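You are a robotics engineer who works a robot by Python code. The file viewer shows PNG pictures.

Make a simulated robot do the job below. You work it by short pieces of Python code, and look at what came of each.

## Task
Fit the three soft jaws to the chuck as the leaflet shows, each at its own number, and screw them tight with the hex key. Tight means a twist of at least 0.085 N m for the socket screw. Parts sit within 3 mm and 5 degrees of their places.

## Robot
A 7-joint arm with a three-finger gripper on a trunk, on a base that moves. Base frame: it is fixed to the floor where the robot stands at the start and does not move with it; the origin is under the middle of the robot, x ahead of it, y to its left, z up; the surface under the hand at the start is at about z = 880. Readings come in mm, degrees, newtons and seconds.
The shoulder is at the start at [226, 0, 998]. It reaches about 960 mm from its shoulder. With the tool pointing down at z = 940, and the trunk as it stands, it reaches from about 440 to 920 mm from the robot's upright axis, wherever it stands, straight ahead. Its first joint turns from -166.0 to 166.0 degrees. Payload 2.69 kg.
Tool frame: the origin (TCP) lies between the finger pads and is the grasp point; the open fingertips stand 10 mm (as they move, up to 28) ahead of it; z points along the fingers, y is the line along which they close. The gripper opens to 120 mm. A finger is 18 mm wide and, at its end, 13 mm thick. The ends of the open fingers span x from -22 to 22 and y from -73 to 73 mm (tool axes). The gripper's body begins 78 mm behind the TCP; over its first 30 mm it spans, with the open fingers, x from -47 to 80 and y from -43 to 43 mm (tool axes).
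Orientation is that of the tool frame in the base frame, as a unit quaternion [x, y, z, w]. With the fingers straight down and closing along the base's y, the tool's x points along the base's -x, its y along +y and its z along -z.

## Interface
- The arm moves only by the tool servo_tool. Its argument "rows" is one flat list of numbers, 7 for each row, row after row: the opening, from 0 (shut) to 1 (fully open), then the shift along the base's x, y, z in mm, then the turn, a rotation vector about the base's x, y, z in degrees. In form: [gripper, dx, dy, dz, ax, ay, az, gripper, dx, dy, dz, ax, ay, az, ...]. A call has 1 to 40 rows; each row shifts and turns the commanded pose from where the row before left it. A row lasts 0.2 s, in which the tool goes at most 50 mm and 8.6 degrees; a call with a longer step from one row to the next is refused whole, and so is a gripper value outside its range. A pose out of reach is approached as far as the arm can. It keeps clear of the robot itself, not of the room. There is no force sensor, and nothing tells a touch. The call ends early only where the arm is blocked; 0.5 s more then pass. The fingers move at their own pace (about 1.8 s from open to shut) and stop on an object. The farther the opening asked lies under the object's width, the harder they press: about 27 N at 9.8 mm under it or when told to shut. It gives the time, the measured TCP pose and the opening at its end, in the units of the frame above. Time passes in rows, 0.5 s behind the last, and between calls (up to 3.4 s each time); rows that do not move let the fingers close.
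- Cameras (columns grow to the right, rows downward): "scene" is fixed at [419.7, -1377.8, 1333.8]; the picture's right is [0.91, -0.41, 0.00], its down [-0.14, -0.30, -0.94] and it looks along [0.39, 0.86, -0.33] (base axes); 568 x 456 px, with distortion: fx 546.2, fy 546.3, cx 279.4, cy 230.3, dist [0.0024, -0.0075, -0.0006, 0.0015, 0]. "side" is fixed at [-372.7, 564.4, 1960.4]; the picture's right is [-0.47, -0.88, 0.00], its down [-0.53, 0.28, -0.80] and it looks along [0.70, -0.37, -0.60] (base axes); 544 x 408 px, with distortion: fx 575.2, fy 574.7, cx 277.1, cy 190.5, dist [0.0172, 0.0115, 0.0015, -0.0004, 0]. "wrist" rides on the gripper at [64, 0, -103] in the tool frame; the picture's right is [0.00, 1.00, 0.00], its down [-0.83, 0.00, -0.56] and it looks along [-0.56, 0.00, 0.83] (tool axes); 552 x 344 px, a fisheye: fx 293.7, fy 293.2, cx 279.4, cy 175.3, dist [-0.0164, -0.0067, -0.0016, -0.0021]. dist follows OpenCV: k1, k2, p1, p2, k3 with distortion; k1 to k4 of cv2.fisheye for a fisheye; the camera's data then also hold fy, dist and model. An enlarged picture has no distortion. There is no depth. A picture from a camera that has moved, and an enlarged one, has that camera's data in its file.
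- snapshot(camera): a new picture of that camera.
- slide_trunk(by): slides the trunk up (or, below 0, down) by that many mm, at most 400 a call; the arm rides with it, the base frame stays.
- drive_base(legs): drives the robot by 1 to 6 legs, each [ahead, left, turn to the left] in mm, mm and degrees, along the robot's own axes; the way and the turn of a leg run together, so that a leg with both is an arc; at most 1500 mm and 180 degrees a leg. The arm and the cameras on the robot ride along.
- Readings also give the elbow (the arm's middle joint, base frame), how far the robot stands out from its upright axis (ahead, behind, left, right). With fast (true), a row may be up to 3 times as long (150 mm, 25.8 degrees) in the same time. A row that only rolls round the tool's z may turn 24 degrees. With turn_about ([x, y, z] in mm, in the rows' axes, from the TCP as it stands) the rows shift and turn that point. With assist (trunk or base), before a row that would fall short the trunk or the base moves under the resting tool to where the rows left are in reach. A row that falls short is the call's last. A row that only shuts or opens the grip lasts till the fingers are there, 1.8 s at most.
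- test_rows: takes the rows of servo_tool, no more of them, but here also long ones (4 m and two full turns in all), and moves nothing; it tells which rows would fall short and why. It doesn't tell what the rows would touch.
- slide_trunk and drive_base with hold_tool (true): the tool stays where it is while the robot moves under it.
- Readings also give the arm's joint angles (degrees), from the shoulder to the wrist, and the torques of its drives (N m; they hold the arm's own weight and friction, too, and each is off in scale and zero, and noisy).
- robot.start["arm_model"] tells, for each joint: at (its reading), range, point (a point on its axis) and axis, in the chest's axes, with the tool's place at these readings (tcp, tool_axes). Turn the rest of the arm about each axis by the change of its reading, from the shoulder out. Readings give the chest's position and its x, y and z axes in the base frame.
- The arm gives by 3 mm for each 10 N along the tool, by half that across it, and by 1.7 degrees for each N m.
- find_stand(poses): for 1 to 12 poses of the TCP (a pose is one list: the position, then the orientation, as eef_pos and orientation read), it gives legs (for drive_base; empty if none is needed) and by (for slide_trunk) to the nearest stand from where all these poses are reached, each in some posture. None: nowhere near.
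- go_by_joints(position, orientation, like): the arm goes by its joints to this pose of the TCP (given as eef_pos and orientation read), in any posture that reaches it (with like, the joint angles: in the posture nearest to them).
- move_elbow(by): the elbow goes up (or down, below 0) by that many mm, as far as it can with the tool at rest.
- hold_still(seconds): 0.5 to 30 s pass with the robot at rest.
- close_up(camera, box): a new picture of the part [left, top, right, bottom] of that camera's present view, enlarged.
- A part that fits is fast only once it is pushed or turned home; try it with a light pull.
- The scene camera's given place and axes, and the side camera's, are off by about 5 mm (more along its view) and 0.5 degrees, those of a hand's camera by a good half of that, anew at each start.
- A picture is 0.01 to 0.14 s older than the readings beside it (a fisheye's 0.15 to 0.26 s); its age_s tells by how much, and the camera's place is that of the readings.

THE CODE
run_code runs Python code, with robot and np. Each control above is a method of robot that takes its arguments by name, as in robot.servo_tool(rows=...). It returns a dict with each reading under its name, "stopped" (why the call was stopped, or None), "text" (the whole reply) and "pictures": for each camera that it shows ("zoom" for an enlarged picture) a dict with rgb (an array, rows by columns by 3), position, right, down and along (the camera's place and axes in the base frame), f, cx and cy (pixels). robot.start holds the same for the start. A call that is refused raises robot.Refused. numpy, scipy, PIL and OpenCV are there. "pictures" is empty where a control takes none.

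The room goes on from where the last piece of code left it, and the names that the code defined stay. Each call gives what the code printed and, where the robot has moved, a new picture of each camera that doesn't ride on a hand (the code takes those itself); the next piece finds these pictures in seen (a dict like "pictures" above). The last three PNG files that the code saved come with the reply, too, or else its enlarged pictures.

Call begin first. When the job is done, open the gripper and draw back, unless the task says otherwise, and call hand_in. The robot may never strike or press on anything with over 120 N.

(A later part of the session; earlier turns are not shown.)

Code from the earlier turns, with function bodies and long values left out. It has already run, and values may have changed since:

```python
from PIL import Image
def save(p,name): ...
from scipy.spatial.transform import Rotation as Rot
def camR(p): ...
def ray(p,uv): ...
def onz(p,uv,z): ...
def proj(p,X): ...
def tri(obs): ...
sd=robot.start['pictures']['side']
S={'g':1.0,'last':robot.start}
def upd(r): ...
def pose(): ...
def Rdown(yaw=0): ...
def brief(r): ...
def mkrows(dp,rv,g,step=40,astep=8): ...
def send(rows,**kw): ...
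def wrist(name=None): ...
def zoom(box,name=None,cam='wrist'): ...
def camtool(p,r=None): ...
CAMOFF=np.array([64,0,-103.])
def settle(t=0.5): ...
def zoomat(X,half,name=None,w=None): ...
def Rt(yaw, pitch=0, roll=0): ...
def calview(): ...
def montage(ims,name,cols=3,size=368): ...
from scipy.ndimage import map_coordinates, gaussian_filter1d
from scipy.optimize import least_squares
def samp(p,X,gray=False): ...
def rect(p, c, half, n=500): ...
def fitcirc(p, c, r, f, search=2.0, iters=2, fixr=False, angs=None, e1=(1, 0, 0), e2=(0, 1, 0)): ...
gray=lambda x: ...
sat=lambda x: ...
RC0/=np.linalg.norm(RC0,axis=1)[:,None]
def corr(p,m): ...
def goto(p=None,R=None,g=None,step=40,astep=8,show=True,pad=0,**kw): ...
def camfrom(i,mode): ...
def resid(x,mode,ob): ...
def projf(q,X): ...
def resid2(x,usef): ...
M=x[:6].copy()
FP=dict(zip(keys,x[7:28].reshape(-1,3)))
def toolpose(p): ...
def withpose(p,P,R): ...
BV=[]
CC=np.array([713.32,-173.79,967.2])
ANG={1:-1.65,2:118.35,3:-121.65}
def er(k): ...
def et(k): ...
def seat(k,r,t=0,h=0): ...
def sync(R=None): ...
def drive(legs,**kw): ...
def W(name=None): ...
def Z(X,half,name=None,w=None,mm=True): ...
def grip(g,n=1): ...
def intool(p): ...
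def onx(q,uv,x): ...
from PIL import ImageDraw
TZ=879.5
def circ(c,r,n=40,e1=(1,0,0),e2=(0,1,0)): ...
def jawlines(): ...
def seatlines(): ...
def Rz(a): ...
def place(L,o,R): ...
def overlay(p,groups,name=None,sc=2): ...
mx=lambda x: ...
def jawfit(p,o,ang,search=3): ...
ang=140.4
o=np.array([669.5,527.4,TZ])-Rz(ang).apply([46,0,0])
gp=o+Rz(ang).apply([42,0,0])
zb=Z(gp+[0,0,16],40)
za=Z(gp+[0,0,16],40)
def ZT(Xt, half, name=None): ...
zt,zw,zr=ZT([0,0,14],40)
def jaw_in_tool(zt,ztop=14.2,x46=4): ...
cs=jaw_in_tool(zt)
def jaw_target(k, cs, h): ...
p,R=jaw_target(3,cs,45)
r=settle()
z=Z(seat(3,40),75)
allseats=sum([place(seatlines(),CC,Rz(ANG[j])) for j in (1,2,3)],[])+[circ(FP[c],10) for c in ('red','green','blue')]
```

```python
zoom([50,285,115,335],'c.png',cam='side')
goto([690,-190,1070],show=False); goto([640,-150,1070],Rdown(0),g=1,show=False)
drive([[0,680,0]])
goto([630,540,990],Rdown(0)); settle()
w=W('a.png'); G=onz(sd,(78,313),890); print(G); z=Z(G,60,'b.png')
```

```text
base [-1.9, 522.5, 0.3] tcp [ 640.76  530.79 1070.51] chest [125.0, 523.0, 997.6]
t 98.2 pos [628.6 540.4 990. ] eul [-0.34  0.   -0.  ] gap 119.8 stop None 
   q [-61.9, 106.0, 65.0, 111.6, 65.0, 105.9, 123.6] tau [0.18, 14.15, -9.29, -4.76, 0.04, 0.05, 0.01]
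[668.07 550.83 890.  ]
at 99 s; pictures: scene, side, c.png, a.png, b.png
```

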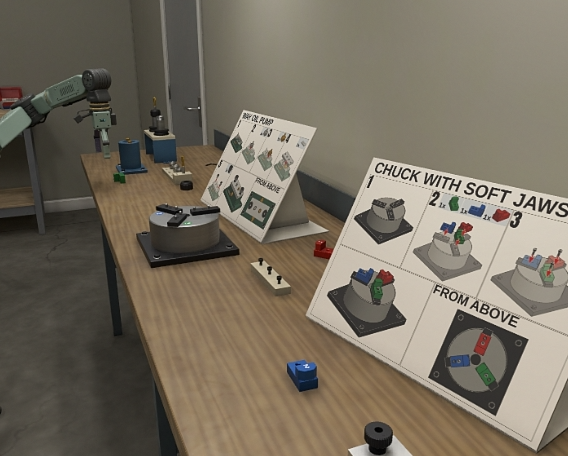

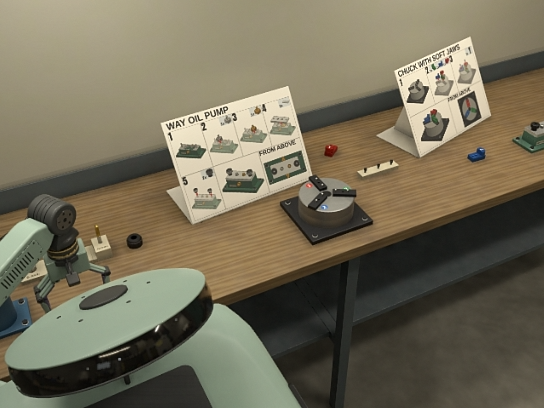

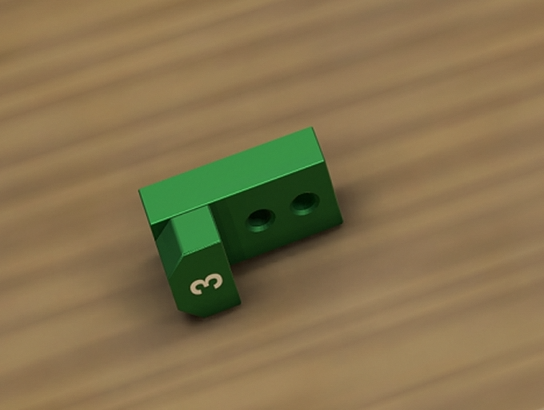

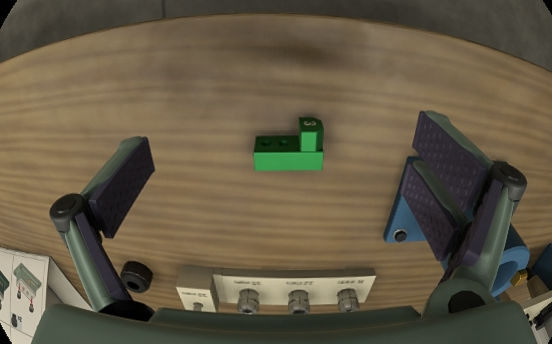

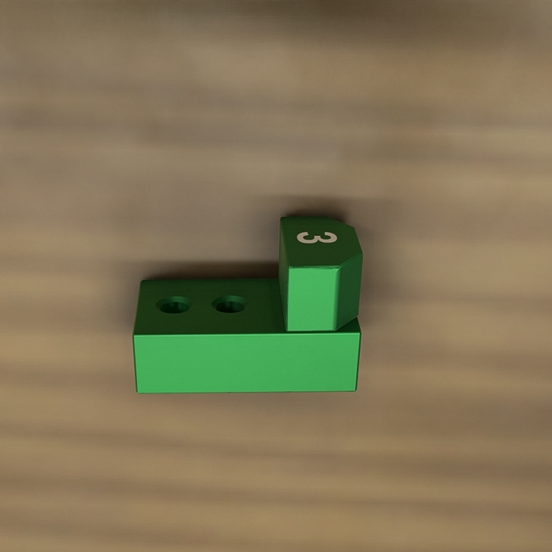

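```python
c=onz(z,[(134,335),(362,332),(357,391),(137,393)],TZ+28); print(c)
cen=c.mean(0); dirn=(c[1]+c[2]-c[0]-c[3]); a=np.degrees(np.arctan2(dirn[1],dirn[0]))-90; print(cen,a)
A=45
Rg=Rt(a,-A); print(Rg.as_matrix())
pg=np.array([cen[0],cen[1],TZ+36.5])-Rz(a).apply([15,0,0])
print(pg)
def test(seq):
    p0,R0=S['cp'],S['cR']; rows=[]
    for p,R in seq:
        rows+=[S['g'],*(np.array(p)-p0),*(R*R0.inv()).as_rotvec(degrees=True)]; p0,R0=np.array(p),R
    r=robot.test_rows(rows=[float(x) for x in rows]); print(r['text']); return r
test([(pg+[0,0,60],Rg),(pg,Rg),(pg+[0,0,50],Rg),(pg+[0,0,50],Rt(a,0)),(pg+[0,0,50],Rt(a,45)),(pg+[30,0,0],Rt(a,45))]);
test([(pg+[0,0,60],Rg),(pg,Rg),(pg+[0,0,50],Rg),(pg+[0,0,50],Rt(a,0)),(pg+[0,0,50],Rt(90,0)),(pg+[0,-30,50],Rt(90,45)),(pg+[0,-30,0],Rt(90,45))]);
```

```text
[[669.84 520.51 907.5 ]
 [669.35 570.78 907.5 ]
 [684.8  570.88 907.5 ]
 [685.07 520.39 907.5 ]]
[677.27 545.64 907.5 ] 0.4287412005348301
[[-0.71 -0.01  0.71]
 [-0.01  1.    0.01]
 [-0.71  0.   -0.71]]
[662.27 545.53 916.  ]
would fall short: row 5 (row 5: joint 2, 6 at its end (1 is at the shoulder); short by 3.0 mm and 4.0 degrees; another posture of the arm reaches the last pose; with assist the robot looks for a place from which the rows are in reach)
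every row is in reach
at 99 s; pictures: scene, side
```

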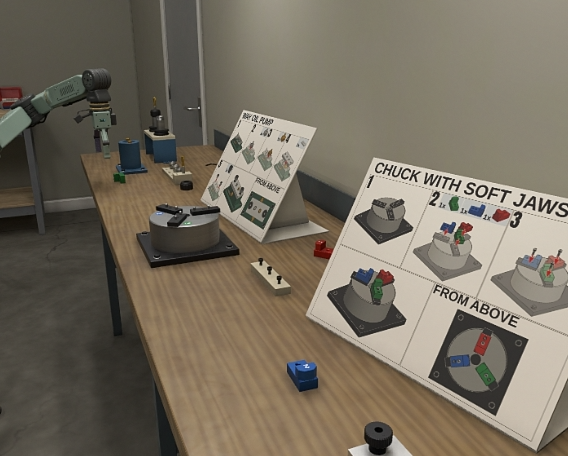

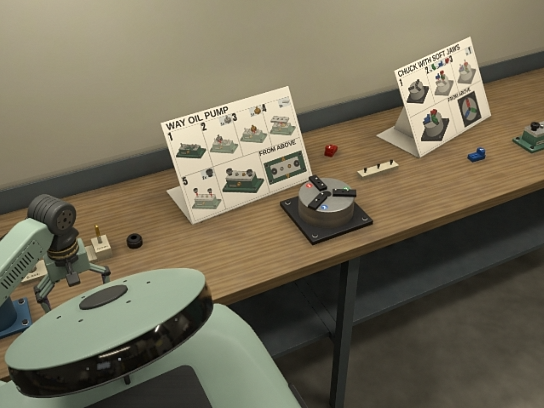

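```python
pg=np.array([cen[0],cen[1],TZ+38])-Rz(a).apply([16,0,0])
grip(76/120)
goto(pg+[0,0,70],Rg,show=False); goto(pg+[0,0,25],step=20,show=False); goto(pg,step=8,show=False); r=settle(); brief(r)
w=W('a.png'); zoom([85,140,155,200],'b.png',cam='scene');
```

```text
t 104.6 pos [659.1 546.1 917.1] eul [  0.18 -44.77   0.45] gap 75.9 stop None 
   q [-77.6, 94.7, 73.0, 145.1, 115.4, 79.9, 109.2] tau [-0.16, 12.03, -8.85, -3.65, 1.14, -0.49, -0.02]
at 105 s; pictures: scene, side, a.png, b.png
```

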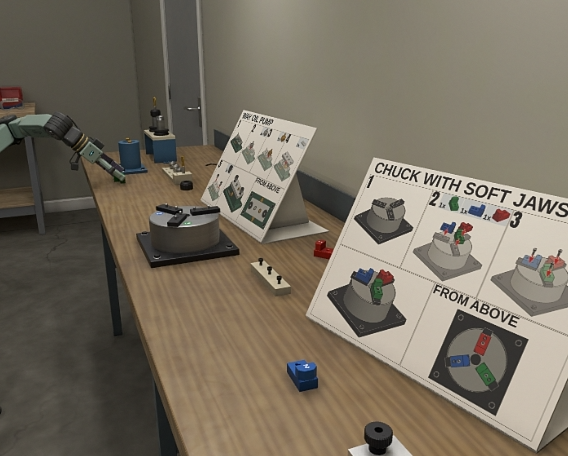

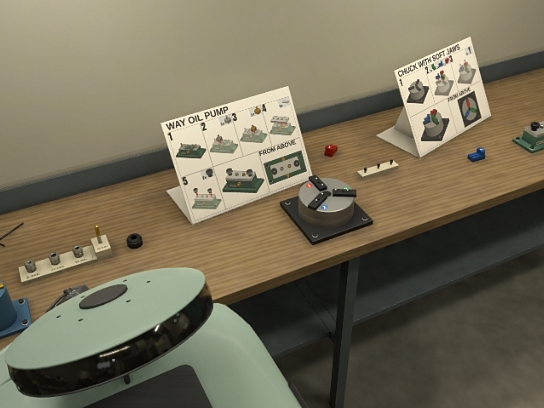

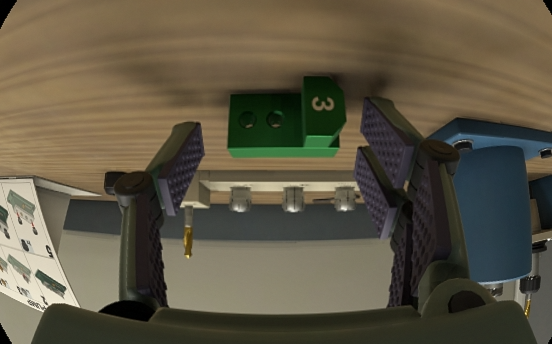

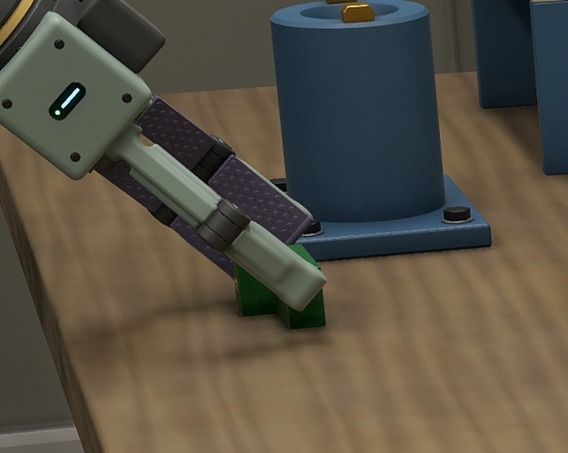

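```python
r=grip(0); brief(r); ims=[]
ims.append(ZT([0,0,22],45)[0]['rgb'])
goto(pg+[0,0,4],step=2,show=False); r=settle(); brief(r); ims.append(ZT([0,0,22],45)[0]['rgb'])
r=settle(4); brief(r); ims.append(ZT([0,0,22],45)[0]['rgb'])
montage(ims,'a.png',3,500)
```

```text
t 106.3 pos [659.1 546.2 917.2] eul [  0.33 -44.77   0.51] gap 51.1 stop None 
   q [-77.6, 94.7, 73.0, 145.1, 115.4, 79.9, 109.2] tau [-0.21, 11.7, -8.58, -3.66, 1.11, -0.53, -0.02]
t 107.6 pos [661.3 545.2 920.8] eul [  0.33 -44.77   0.51] gap 51.1 stop None 
   q [-77.6, 95.0, 72.4, 144.9, 114.7, 80.0, 109.4] tau [-0.01, 11.41, -9.21, -3.49, 1.23, -0.47, 0.01]
t 111.6 pos [661.2 545.2 920.7] eul [  0.33 -44.77   0.51] gap 51.1 stop None 
   q [-77.6, 95.0, 72.4, 144.9, 114.7, 80.0, 109.4] tau [-0.25, 11.92, -9.28, -3.45, 1.28, -0.51, -0.04]
at 112 s; pictures: scene, side, a.png
```

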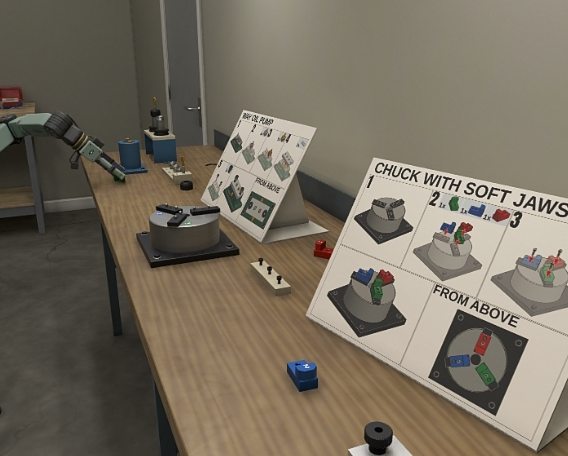

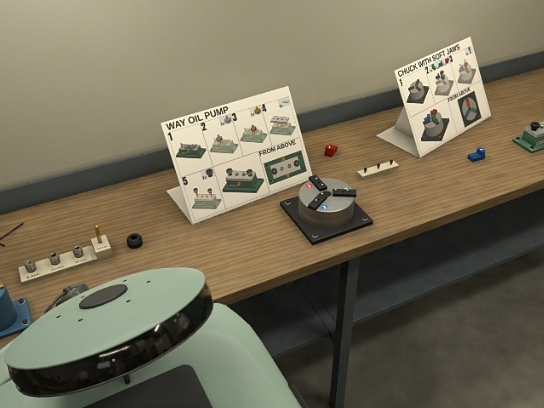

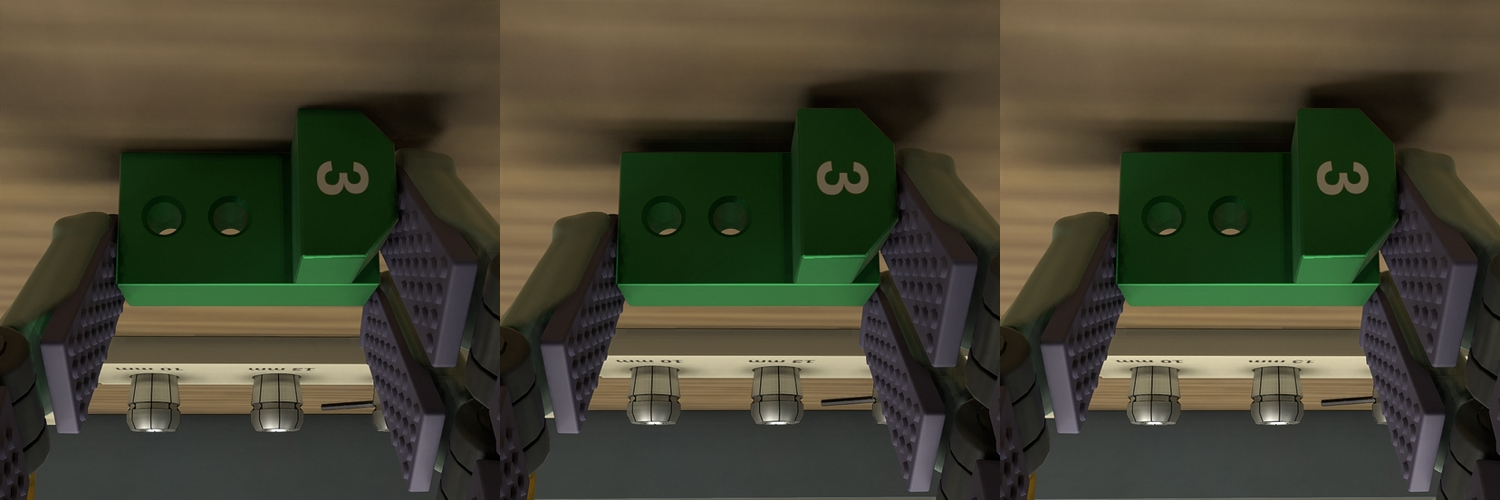

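```python
def turn_about(pt,rv,astep=4,shift=(0,0,0),**kw):
    # rotate commanded pose about world point pt by rotvec rv (deg), shifting the point too
    pt=np.array(pt,float); rv=np.array(rv,float); shift=np.array(shift,float)
    n=int(max(1,np.ceil(np.linalg.norm(rv)/astep-1e-9))); p0,R0=S['cp'].copy(),S['cR']; rows=[]; prev=p0
    for i in range(1,n+1):
        Ri=Rot.from_rotvec(rv*i/n,degrees=True); p=pt+shift*i/n+Ri.apply(p0-pt)
        rows.append([S['g'],*(p-prev),*(rv/n)]); prev=p
    r=send(rows,**kw)
    if r['stopped'] or 'short' in r['text']: print(r['text']); sync()
    else: S['cp']=prev; S['cR']=Rot.from_rotvec(rv,degrees=True)*R0
    return r
piv=np.array([685,545.6,TZ+4]); ax=Rz(a).apply([0,1,0])
turn_about(piv,ax*66,astep=3,shift=(0,0,1)); r=settle(); brief(r)
goto(S['cp']+[0,0,-4.5],step=2,show=False); r=settle(); brief(r)
ZT([0,0,22],45,'a.png'); zoom([90,140,160,200],'b.png',cam='scene');
```

```text
t 116.9 pos [709.6 544.6 920.2] eul [-0.14 20.85  0.14] gap 51.1 stop None 
   q [-45.3, 106.7, 87.4, 83.0, 59.9, 110.5, 138.3] tau [-0.37, 19.01, -9.97, -2.86, -0.36, 0.4, -0.04]
t 118.1 pos [708.8 546.  918.1] eul [-0.02 20.85  0.12] gap 51.1 stop None 
   q [-45.3, 106.4, 87.6, 83.2, 60.2, 110.2, 138.3] tau [-0.3, 18.28, -9.5, -3.33, -0.35, 0.31, -0.03]
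at 118 s; pictures: scene, side, a.png, b.png
```

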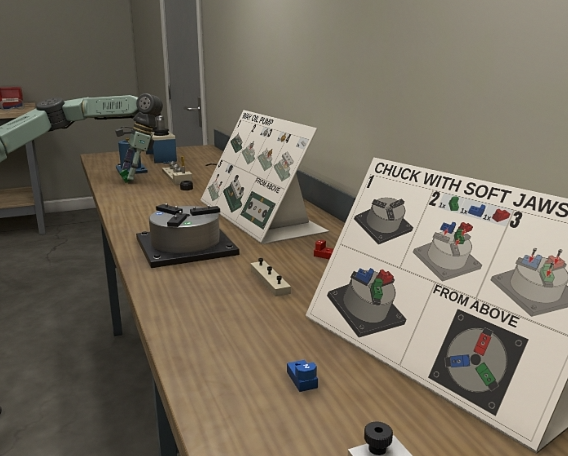

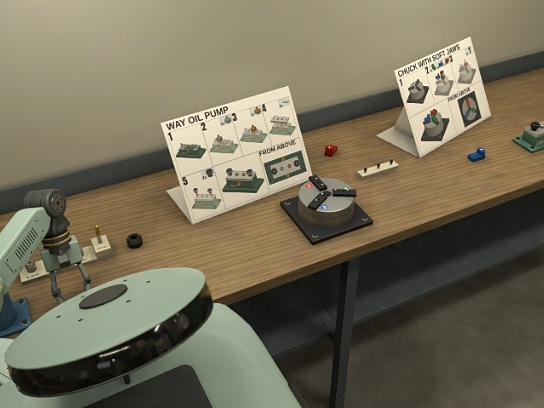

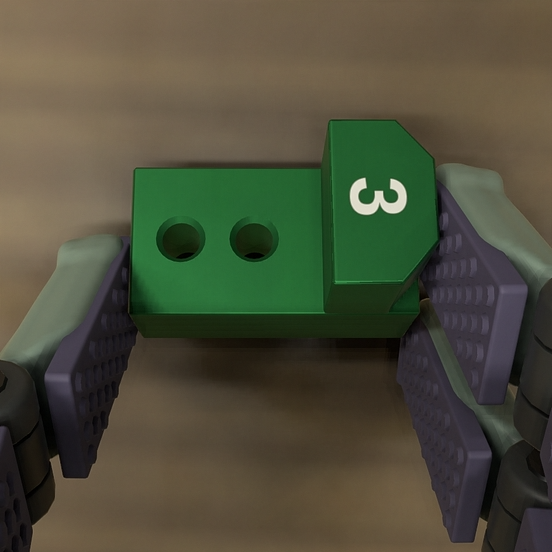

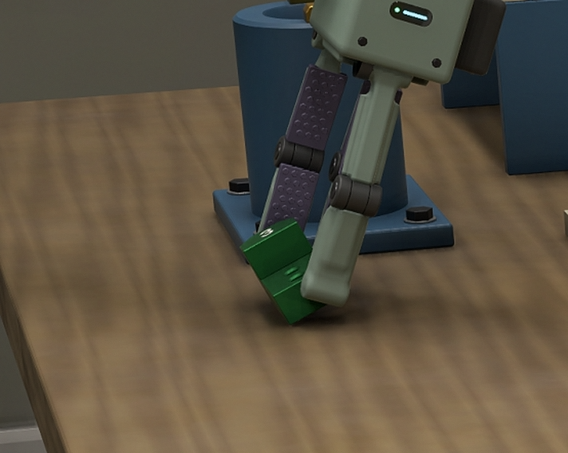

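```python
grip(70/120); settle(1)
goto(S['cp']+[0,0,50],step=15,show=False)
goto([699,540,960],Rdown(90),g=50/120,show=False); r=settle(); brief(r)
z=Z([699,546,895],45,'a.png')
```

```text
t 124.6 pos [697.8 539.1 959.6] eul [89.43 -0.24 -0.08] gap 50.5 stop None 
   q [-57.1, 112.7, 78.7, 101.0, 65.6, 95.9, 43.1] tau [-0.37, 15.28, -9.72, -4.7, 0.0, -0.09, 0.04]
at 125 s; pictures: scene, side, a.png
```

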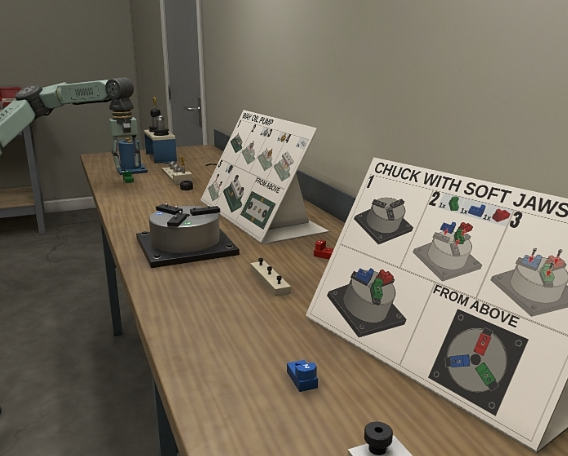

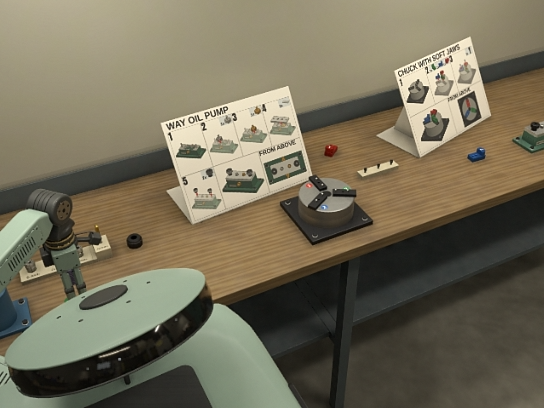

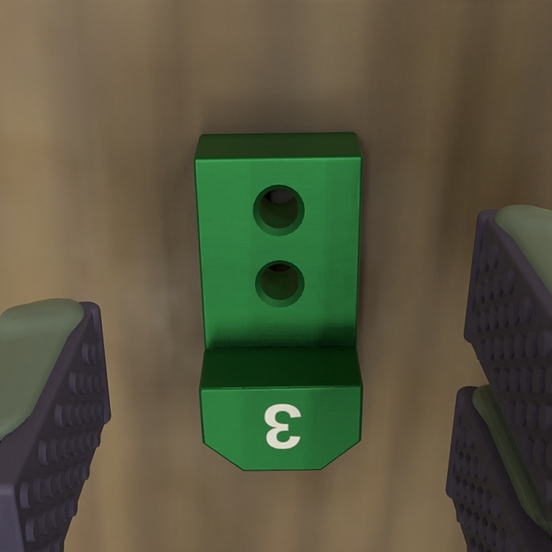

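```python
def jaw_from_px(z,ho,hi,ztop=TZ+16):
    a_,b_=onz(z,[hi,ho],ztop); d=b_-a_; ang=np.degrees(np.arctan2(d[1],d[0]))
    o=a_-Rz(ang).apply([46,0,16]); cs=jawfit(z,o,ang,2)
    d=cs[1]-cs[0]; ang=np.degrees(np.arctan2(d[1],d[0])); o=(cs[0]+cs[1])/2-Rz(ang).apply([52.5,0,16])
    return o,ang
o,ang=jaw_from_px(z,(278,209),(280,284)); print(o,ang)
def pickjaw(o,ang,ztcp=908.8,rg=40):
    gp=o+Rz(ang).apply([rg,0,0])
    goto([gp[0],gp[1],950],Rdown(ang-180),g=50/120,show=False,step=20)
    goto([gp[0],gp[1],ztcp],step=12,show=False); settle()
    r=grip(0); settle(1); brief(r)
    P,R=toolpose(wrist()); ztop=(0.4*P[2]+0.2*r['eef_pos'][2]+0.4*ztcp)-(TZ+16); print('ztop',ztop)
    return ztop
ztop=pickjaw(o,ang); ims=[]
def check(ztop,x46=6):
    zt=ZT([0,0,14],40)[0]; cs=jaw_in_tool(zt,ztop,x46); ims.append(zt['rgb']); print('  gap',S['last']['finger_gap']); return cs
cs=check(ztop)
goto(S['cp']+[0,0,5],step=2,show=False); settle(4); cs=check(ztop)
goto(S['cp']+[0,0,10],step=10,show=False); settle(4); cs=check(ztop)
montage(ims,'a.png',3,500)
```

```text
hole [698.53 543.44 895.5 ] 4.35 0.92
  hole [698.63 530.49 895.5 ] 4.35 0.97
  spacing 12.94496112826331 ang -89.55613496767921
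[698.18 589.46 879.5 ] -89.55613496767921
t 128.4 pos [698.4 548.6 908.5] eul [89.84 -0.08 -0.08] gap 27.9 stop None 
   q [-58.6, 109.0, 82.6, 104.9, 69.8, 91.9, 42.2] tau [-0.4, 15.42, -10.23, -3.97, -0.05, -0.05, -0.04]
ztop 13.338087480438276
  hole [ 6.39 -0.28 13.34] 4.353 0.61
  hole [19.34 -0.26 13.34] 4.346 0.67
  spacing 12.946341690435558 ang 0.06231070760897595
  gap 27.9
  hole [ 7.22 -0.31 13.34] 3.608 0.69
  hole [19.34 -0.26 13.34] 4.346 0.67
  spacing 12.116416820883108 ang 0.2527423556354693
  gap 27.9
  hole [ 6.38 -0.29 13.34] 4.356 0.6
  hole [19.33 -0.26 13.34] 4.35 0.66
  spacing 12.950231543911794 ang 0.11621991127677124
  gap 27.9
at 139 s; pictures: scene, side, a.png
```

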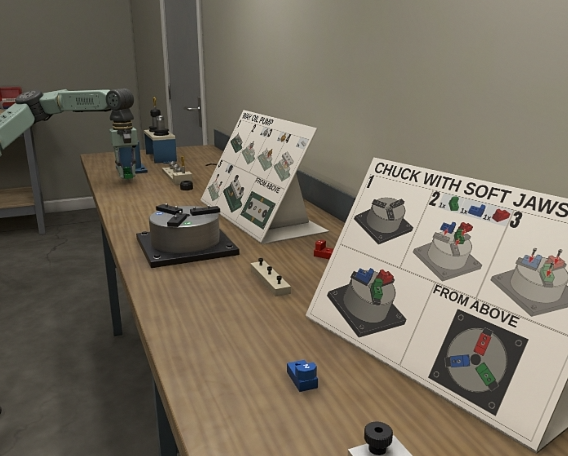

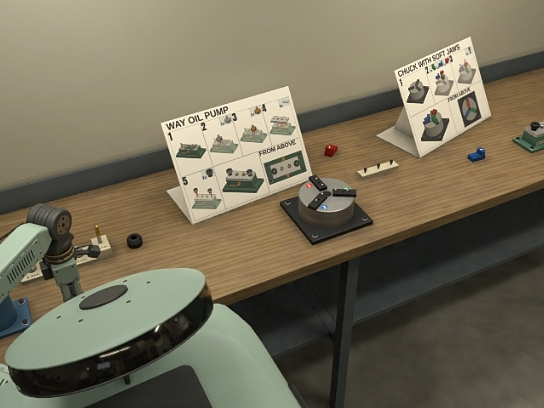

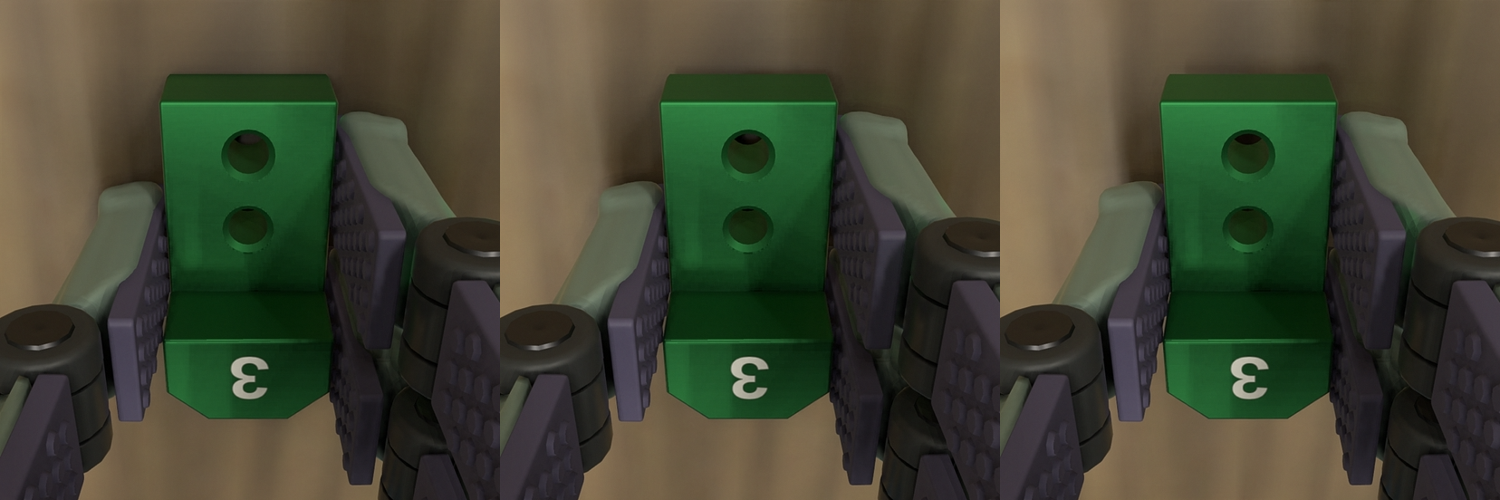

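```python
cs3=cs; ims=[]
goto([698,540,930],step=10,show=False)
drive([[0,-250,0]]); print(S['last']['finger_gap'])
if S['last']['finger_gap']>25:
    drive([[0,-270,0]]); print(S['last']['finger_gap'])
cs=check(ztop); W('a.png');
```

```text
base [-3.5, 270.5, -0.3] tcp [697.69 287.06 929.79] chest [125.6, 271.8, 997.9]
27.9
base [-4.6, 5.8, -0.1] tcp [696.31  17.84 929.75] chest [123.7, 1.2, 997.5]
27.9
  hole [ 6.39 -0.29 13.34] 4.342 0.78
  hole [19.33 -0.26 13.34] 4.338 1.0
  spacing 12.938587167736708 ang 0.12938368992067495
  gap 27.9
at 146 s; pictures: scene, side, a.png
```

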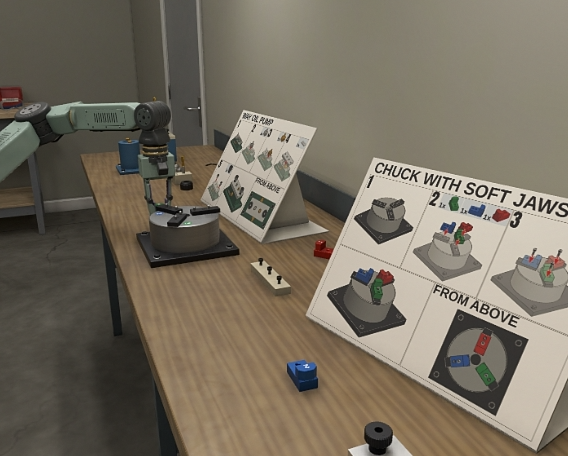

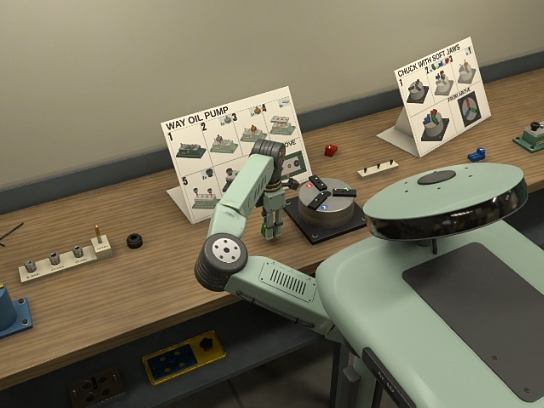

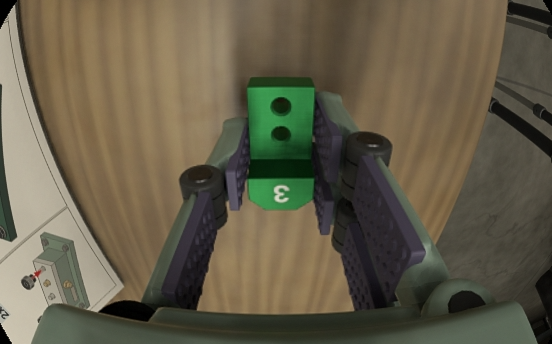

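```python
def densify(L,ds=1.0):
    P=[];T=[]
    for l in L:
        for a_,b_ in zip(l[:-1],l[1:]):
            n=max(1,int(round(np.linalg.norm(b_-a_)/ds)))
            for t in (np.arange(n)+0.5)/n: P.append(a_+(b_-a_)*t); T.append((b_-a_)/np.linalg.norm(b_-a_))
    return np.array(P),np.array(T)
def findedges(p,P,T,s,thr=2.0,sig=1.0):
    u=proj(p,P).reshape(-1,2); t=proj(p,P+T*0.1).reshape(-1,2)-u; t/=np.linalg.norm(t,axis=1)[:,None]; n=np.c_[-t[:,1],t[:,0]]
    k=np.arange(-s-2,s+2.01,0.25); im=p['rgb'].astype(float); H,Wd=im.shape[:2]
    v=0
    for o_ in (-1,0,1):
        U=u[:,None,:]+n[:,None,:]*k[None,:,None]+t[:,None,:]*o_
        v=v+np.stack([map_coordinates(im[...,c],[U[...,1],U[...,0]],order=1,mode='nearest') for c in range(3)],-1)/3
    g=np.linalg.norm(gaussian_filter1d(v,sig*4,axis=1,order=1),axis=-1)*4/1.73
    g=g*np.exp(-0.5*(k/(1.2*s))**2)
    j=g.argmax(1); ok=(g.max(1)>thr)&(abs(k[j])<s)&(u[:,0]>3)&(u[:,0]<Wd-4)&(u[:,1]>3)&(u[:,1]<H-4)
    return u+n*k[j][:,None],n,ok
def edgefit(p,P,T,c,free=(0,1,2),searches=(10,5,2.5,2),prior=None,mask=None,thr=2.0,verbose=True):
    x=np.zeros(6); c=np.array(c,float); free=list(free)
    def tf(x,P): return Rot.from_rotvec(x[3:],degrees=True).apply(P-c)+c+x[:3]
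    for s in searches:
        Pc=tf(x,P); e,n,ok=findedges(p,Pc,Rot.from_rotvec(x[3:],degrees=True).apply(T),s,thr)
        if mask is not None: ok&=mask(p,Pc)
        def f(y):
            xx=np.zeros(6); xx[free]=y
            r_=((proj(p,tf(xx,P[ok])).reshape(-1,2)-e[ok])*n[ok]).sum(1)
            return np.r_[r_,y*(0.1 if prior is None else np.array(prior))]
        o=least_squares(f,x[free],loss='cauchy',f_scale=max(0.3,s/5)); x[free]=o.x
    res=o.fun[:ok.sum()]; inl=np.zeros(len(P),bool); inl[np.where(ok)[0][abs(res)<0.7]]=True
    if verbose: print('  edgefit',x,'inliers',inl.sum(),'of',ok.sum(),'rms',res[abs(res)<0.7].std().round(2))
    return x,tf(x,P)[inl]
print([np.round(np.r_[fitcirc(q,CC-[0,0,10],78,lambda x:-gray(x),3,3)[0]-CC,fitcirc(q,CC-[0,0,10],78,lambda x:-gray(x),3,3)[1:]],2) for q in BV[:7:2]])
print([round(fitcirc(q,FP['green'],10,sat,2,2)[1],2) for q in BV[:7]])
def carry(p,R=None,step=15,astep=4):
    r=goto(p,R,step=step,astep=astep,show=False); return r
p,R=jaw_target(3,cs3,14); print(p)
carry([690,0,1025]); carry([p[0],p[1],1025],R); carry(p,R,step=8); r=settle(); brief(r)
z=Z(seat(3,45),75)
overlay(z,[(allseats,'yellow')],'a.png');
```

```text
[array([ -0.02,   0.02, -10.  ,  77.74,   0.78]), array([  0.01,   0.01, -10.  ,  77.73,   0.67]), array([ -0.02,  -0.02, -10.  ,  77.74,   0.8 ]), array([ -0.  ,  -0.02, -10.  ,  77.74,   0.82])]
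[np.float64(9.84), np.float64(9.85), np.float64(9.79), np.float64(9.87), np.float64(9.89), np.float64(9.86), np.float64(9.77)]
[ 692.31 -207.35 1010.54]
t 152.3 pos [ 692.3 -206.1 1011.1] eul [58.15 -0.21 -0.14] gap 27.9 stop None 
   q [-24.7, 114.1, 77.1, 87.6, 66.0, 102.6, 53.3] tau [-0.33, 17.28, -9.98, -4.47, 0.03, -0.13, -0.06]
at 152 s; pictures: scene, side, a.png
```

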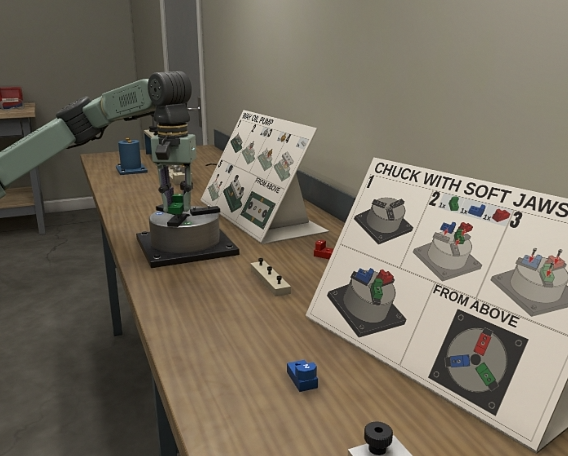

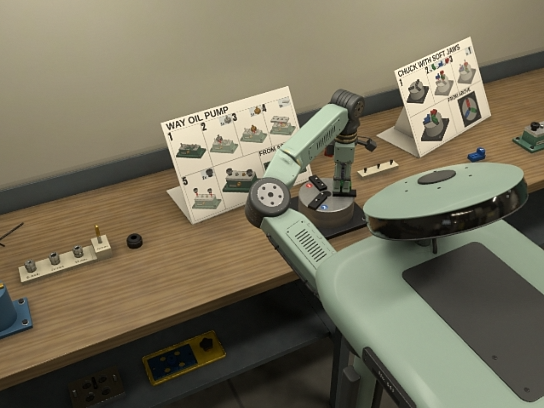

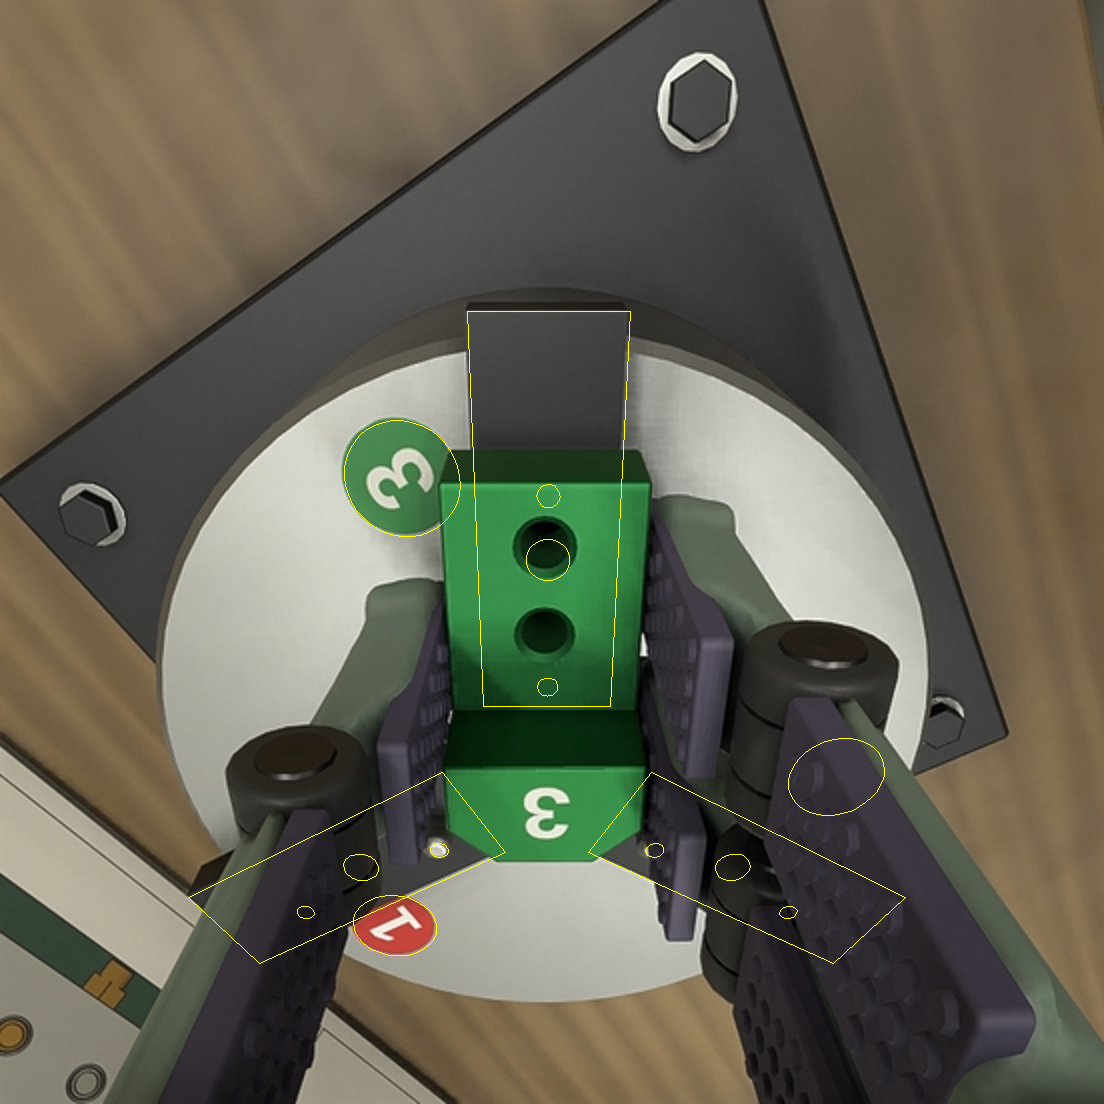

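```python
Lc=[circ(CC-[0,0,10],77.74,240)]+[circ(FP[c],9.86,60) for c in ('red','green','blue')]
for j in (1,2,3): Lc+=place([np.array([[69,12,0],[84,12,0],[84,-12,0],[69,-12,0]],float)],CC,Rz(ANG[j]))
PCH,TCH=densify(Lc,1.0)
def locate(name=None,half=80,c=None,verbose=True):
    # returns true tool pose (in the chuck model's frame) and the corrected camera
    w=W(); z=Z(CC if c is None else c,half,w=w)
    x,inl=edgefit(z,PCH,TCH,CC,free=(0,1,2,5),prior=[0.3,0.3,0.3,3],verbose=verbose)
    # move camera by inverse
    Ri=Rot.from_rotvec(x[3:],degrees=True).inv()
    Rc=camR(z); 
    raw=np.array(Rot.from_rotvec(M[3:],degrees=True).inv().as_matrix()@Rc); pos=z['position']-raw.T@M[:3]
    Rtool=Rot.from_matrix(raw.T@RC0); P=pos-Rtool.apply(CAMOFF)
    P2=Ri.apply(P-x[:3]-CC)+CC; R2=Ri*Rtool
    if name: overlay(z,[([a[None] for a in inl],'cyan')],name)
    return P2,R2,withpose(z,P2,R2)
def jawerr(k,cs,P,R):
    h=[P+R.apply(c) for c in cs]; mid=(h[0]+h[1])/2-seat(k,52.45,0,16)
    print('  jaw offset r,t,h',np.array([mid@er(k),mid@et(k),mid[2]]),'tool rot err',(R*Rdown(ANG[k]-180).inv()).as_rotvec(degrees=True))
    return mid
P,R,zc=locate('a.png',c=seat(3,40)); e=jawerr(3,cs3,P,R)
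goto(S['cp']-e+[0,0,9],step=3,show=False); settle()
P,R,zc=locate(c=seat(3,40)); e=jawerr(3,cs3,P,R)
```

```text
edgefit [ 0.25 -0.72 -0.18  0.    0.   -0.05] inliers 520 of 573 rms 0.19
  jaw offset r,t,h [-0.22  0.13 13.95] tool rot err [-0.05 -0.32  0.03]
  edgefit [ 0.1   0.27 -0.23  0.    0.   -0.03] inliers 515 of 585 rms 0.17
  jaw offset r,t,h [-0.15  0.28  9.17] tool rot err [0.12 0.24 0.02]
at 154 s; pictures: scene, side, a.png
```

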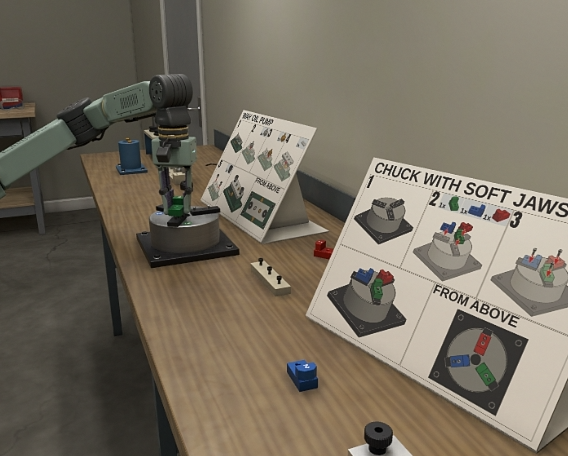

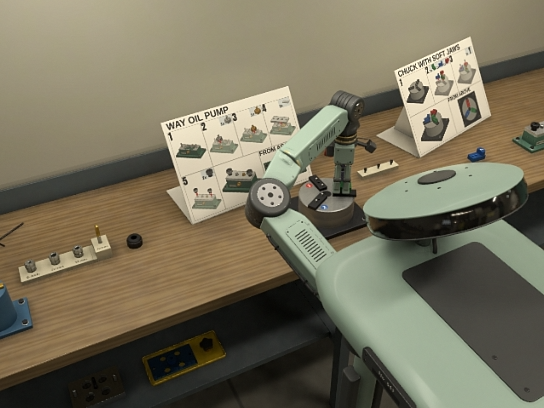

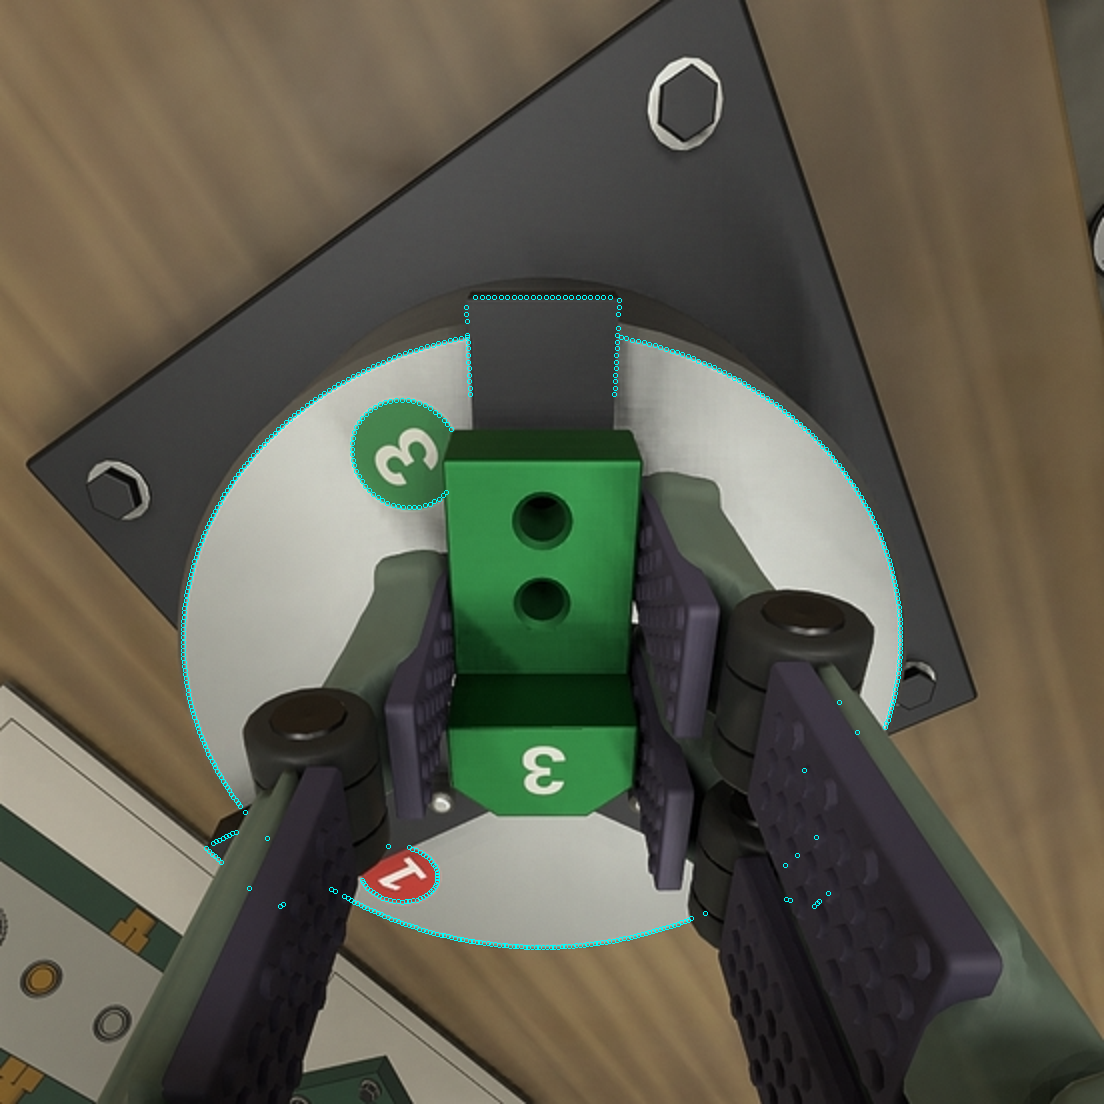

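```python
def locate(name=None,half=80,c=None,verbose=True):
    w=W(); z=Z(CC if c is None else c,half,w=w)
    x,inl=edgefit(z,PCH,TCH,CC,free=(0,1,2,3,4,5),prior=[0.3,0.3,0.3,2,2,2],verbose=verbose)
    Ri=Rot.from_rotvec(x[3:],degrees=True).inv()
    raw=np.array(Rot.from_rotvec(M[3:],degrees=True).inv().as_matrix()@camR(z)); pos=z['position']-raw.T@M[:3]
    Rtool=Rot.from_matrix(raw.T@RC0); P=pos-Rtool.apply(CAMOFF)
    P2=Ri.apply(P-x[:3]-CC)+CC; R2=Ri*Rtool
    if name: overlay(z,[([a[None] for a in inl],'cyan')],name)
    return P2,R2,withpose(z,P2,R2)
ims=[]
P,R,zc=locate(c=seat(3,40)); e=jawerr(3,cs3,P,R)
for h in (4,0.5,-1.5):
    d=np.array([0,0,h-e[2]]); 
    if h==4: d[:2]=-e[:2]
    goto(S['cp']+d,step=1.5,show=False); r=settle(); print(r['joint torques'])
    P,R,zc=locate(c=seat(3,40),verbose=False); e=jawerr(3,cs3,P,R); cs=check(ztop)
    if e[2]>h+2.2: print('blocked'); break
montage(ims,'a.png',3,500)
```

```text
edgefit [ 0.12  0.3  -0.12 -0.15  0.1  -0.04] inliers 531 of 585 rms 0.2
  jaw offset r,t,h [-0.05  0.29  8.9 ] tool rot err [0.27 0.14 0.03]
[-0.31, 16.98, -9.99, -4.61, 0.09, -0.13, 0.0]
  jaw offset r,t,h [0.05 0.39 4.2 ] tool rot err [0.27 0.12 0.05]
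  hole [ 6.39 -0.29 13.34] 4.343 0.7
  hole [19.32 -0.27 13.34] 4.341 1.0
  spacing 12.936864192255024 ang 0.11926975718748603
  gap 27.9
[-0.36, 17.15, -10.21, -4.2, -0.01, -0.13, -0.02]
  jaw offset r,t,h [0.01 0.35 0.25] tool rot err [0.24 0.13 0.04]
  hole [ 6.38 -0.3  13.34] 4.347 0.69
  hole [19.33 -0.27 13.34] 4.343 1.0
  spacing 12.944656638261739 ang 0.12234425891483658
  gap 27.9
[-0.19, 16.06, -8.87, -3.95, -0.08, -0.06, -0.02]
  jaw offset r,t,h [-0.    0.33  0.12] tool rot err [0.15 0.1  0.02]
  hole [ 6.38 -0.29 13.34] 4.343 0.69
  hole [19.32 -0.27 13.34] 4.343 1.0
  spacing 12.940577665161694 ang 0.12616780508398237
  gap 27.9
at 158 s; pictures: scene, side, a.png
```

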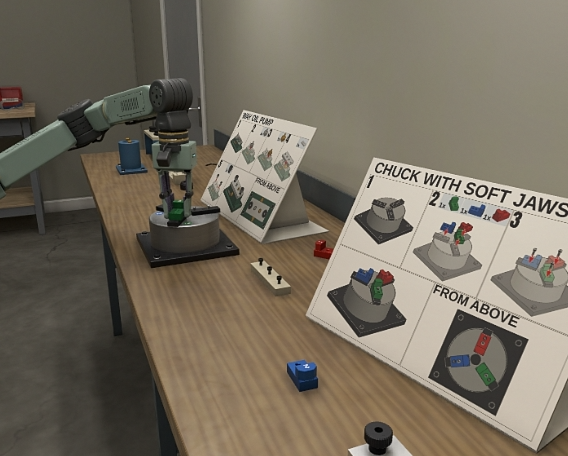

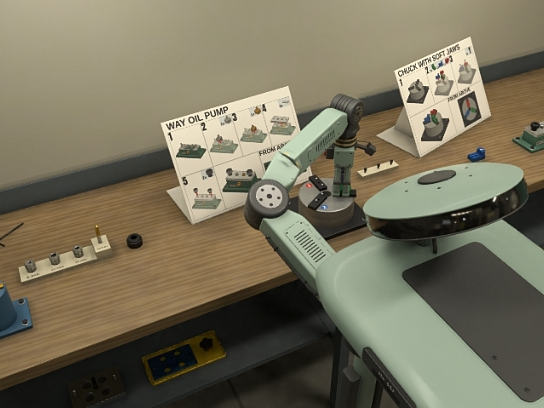

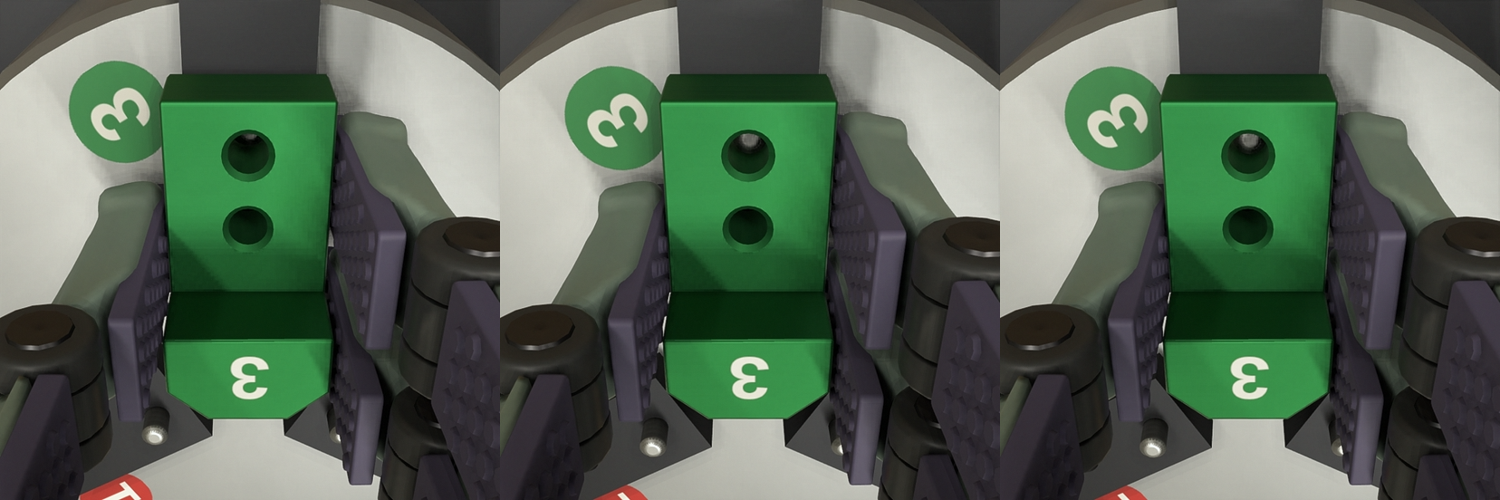

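```python
goto(S['cp']+[0,0,-2.5],step=1.5,show=False); r=settle(); print(r['joint torques'])
P,R,zc=locate(c=seat(3,40),verbose=False); e=jawerr(3,cs3,P,R); cs=check(ztop)
goto(S['cp']+[0,0,3.8],step=1.5,show=False); settle()
grip(42/120); goto(S['cp']+[0,0,45],step=10,show=False); settle()
P,R,zc=locate(c=seat(3,40))
c_=jawfit(zc,CC,ANG[3],1.5); print([(np.array([(c-CC)@er(3),(c-CC)@et(3)])) for c in c_])
overlay(zc,[(place(jawlines(),CC,Rz(ANG[3])),'yellow')],'a.png');
```

```text
[0.15, 14.79, -7.62, -3.12, -0.24, 0.03, -0.06]
  jaw offset r,t,h [0.01 0.27 0.01] tool rot err [ 0.07 -0.08  0.06]
  hole [ 6.38 -0.29 13.34] 4.344 0.69
  hole [19.32 -0.27 13.34] 4.345 1.0
  spacing 12.944317044790829 ang 0.10801083952987309
  gap 27.9
  edgefit [ 1.49  0.57  0.19 -0.04 -0.07 -0.05] inliers 519 of 574 rms 0.2
  hole [ 689.53 -213.06  983.2 ] 4.33 0.87
  hole [ 682.71 -224.07  983.2 ] 4.33 1.0
  spacing 12.949977263506716 ang -121.82000057262483
[array([45.91,  0.36]), array([58.86,  0.32])]
at 163 s; pictures: scene, side, a.png
```

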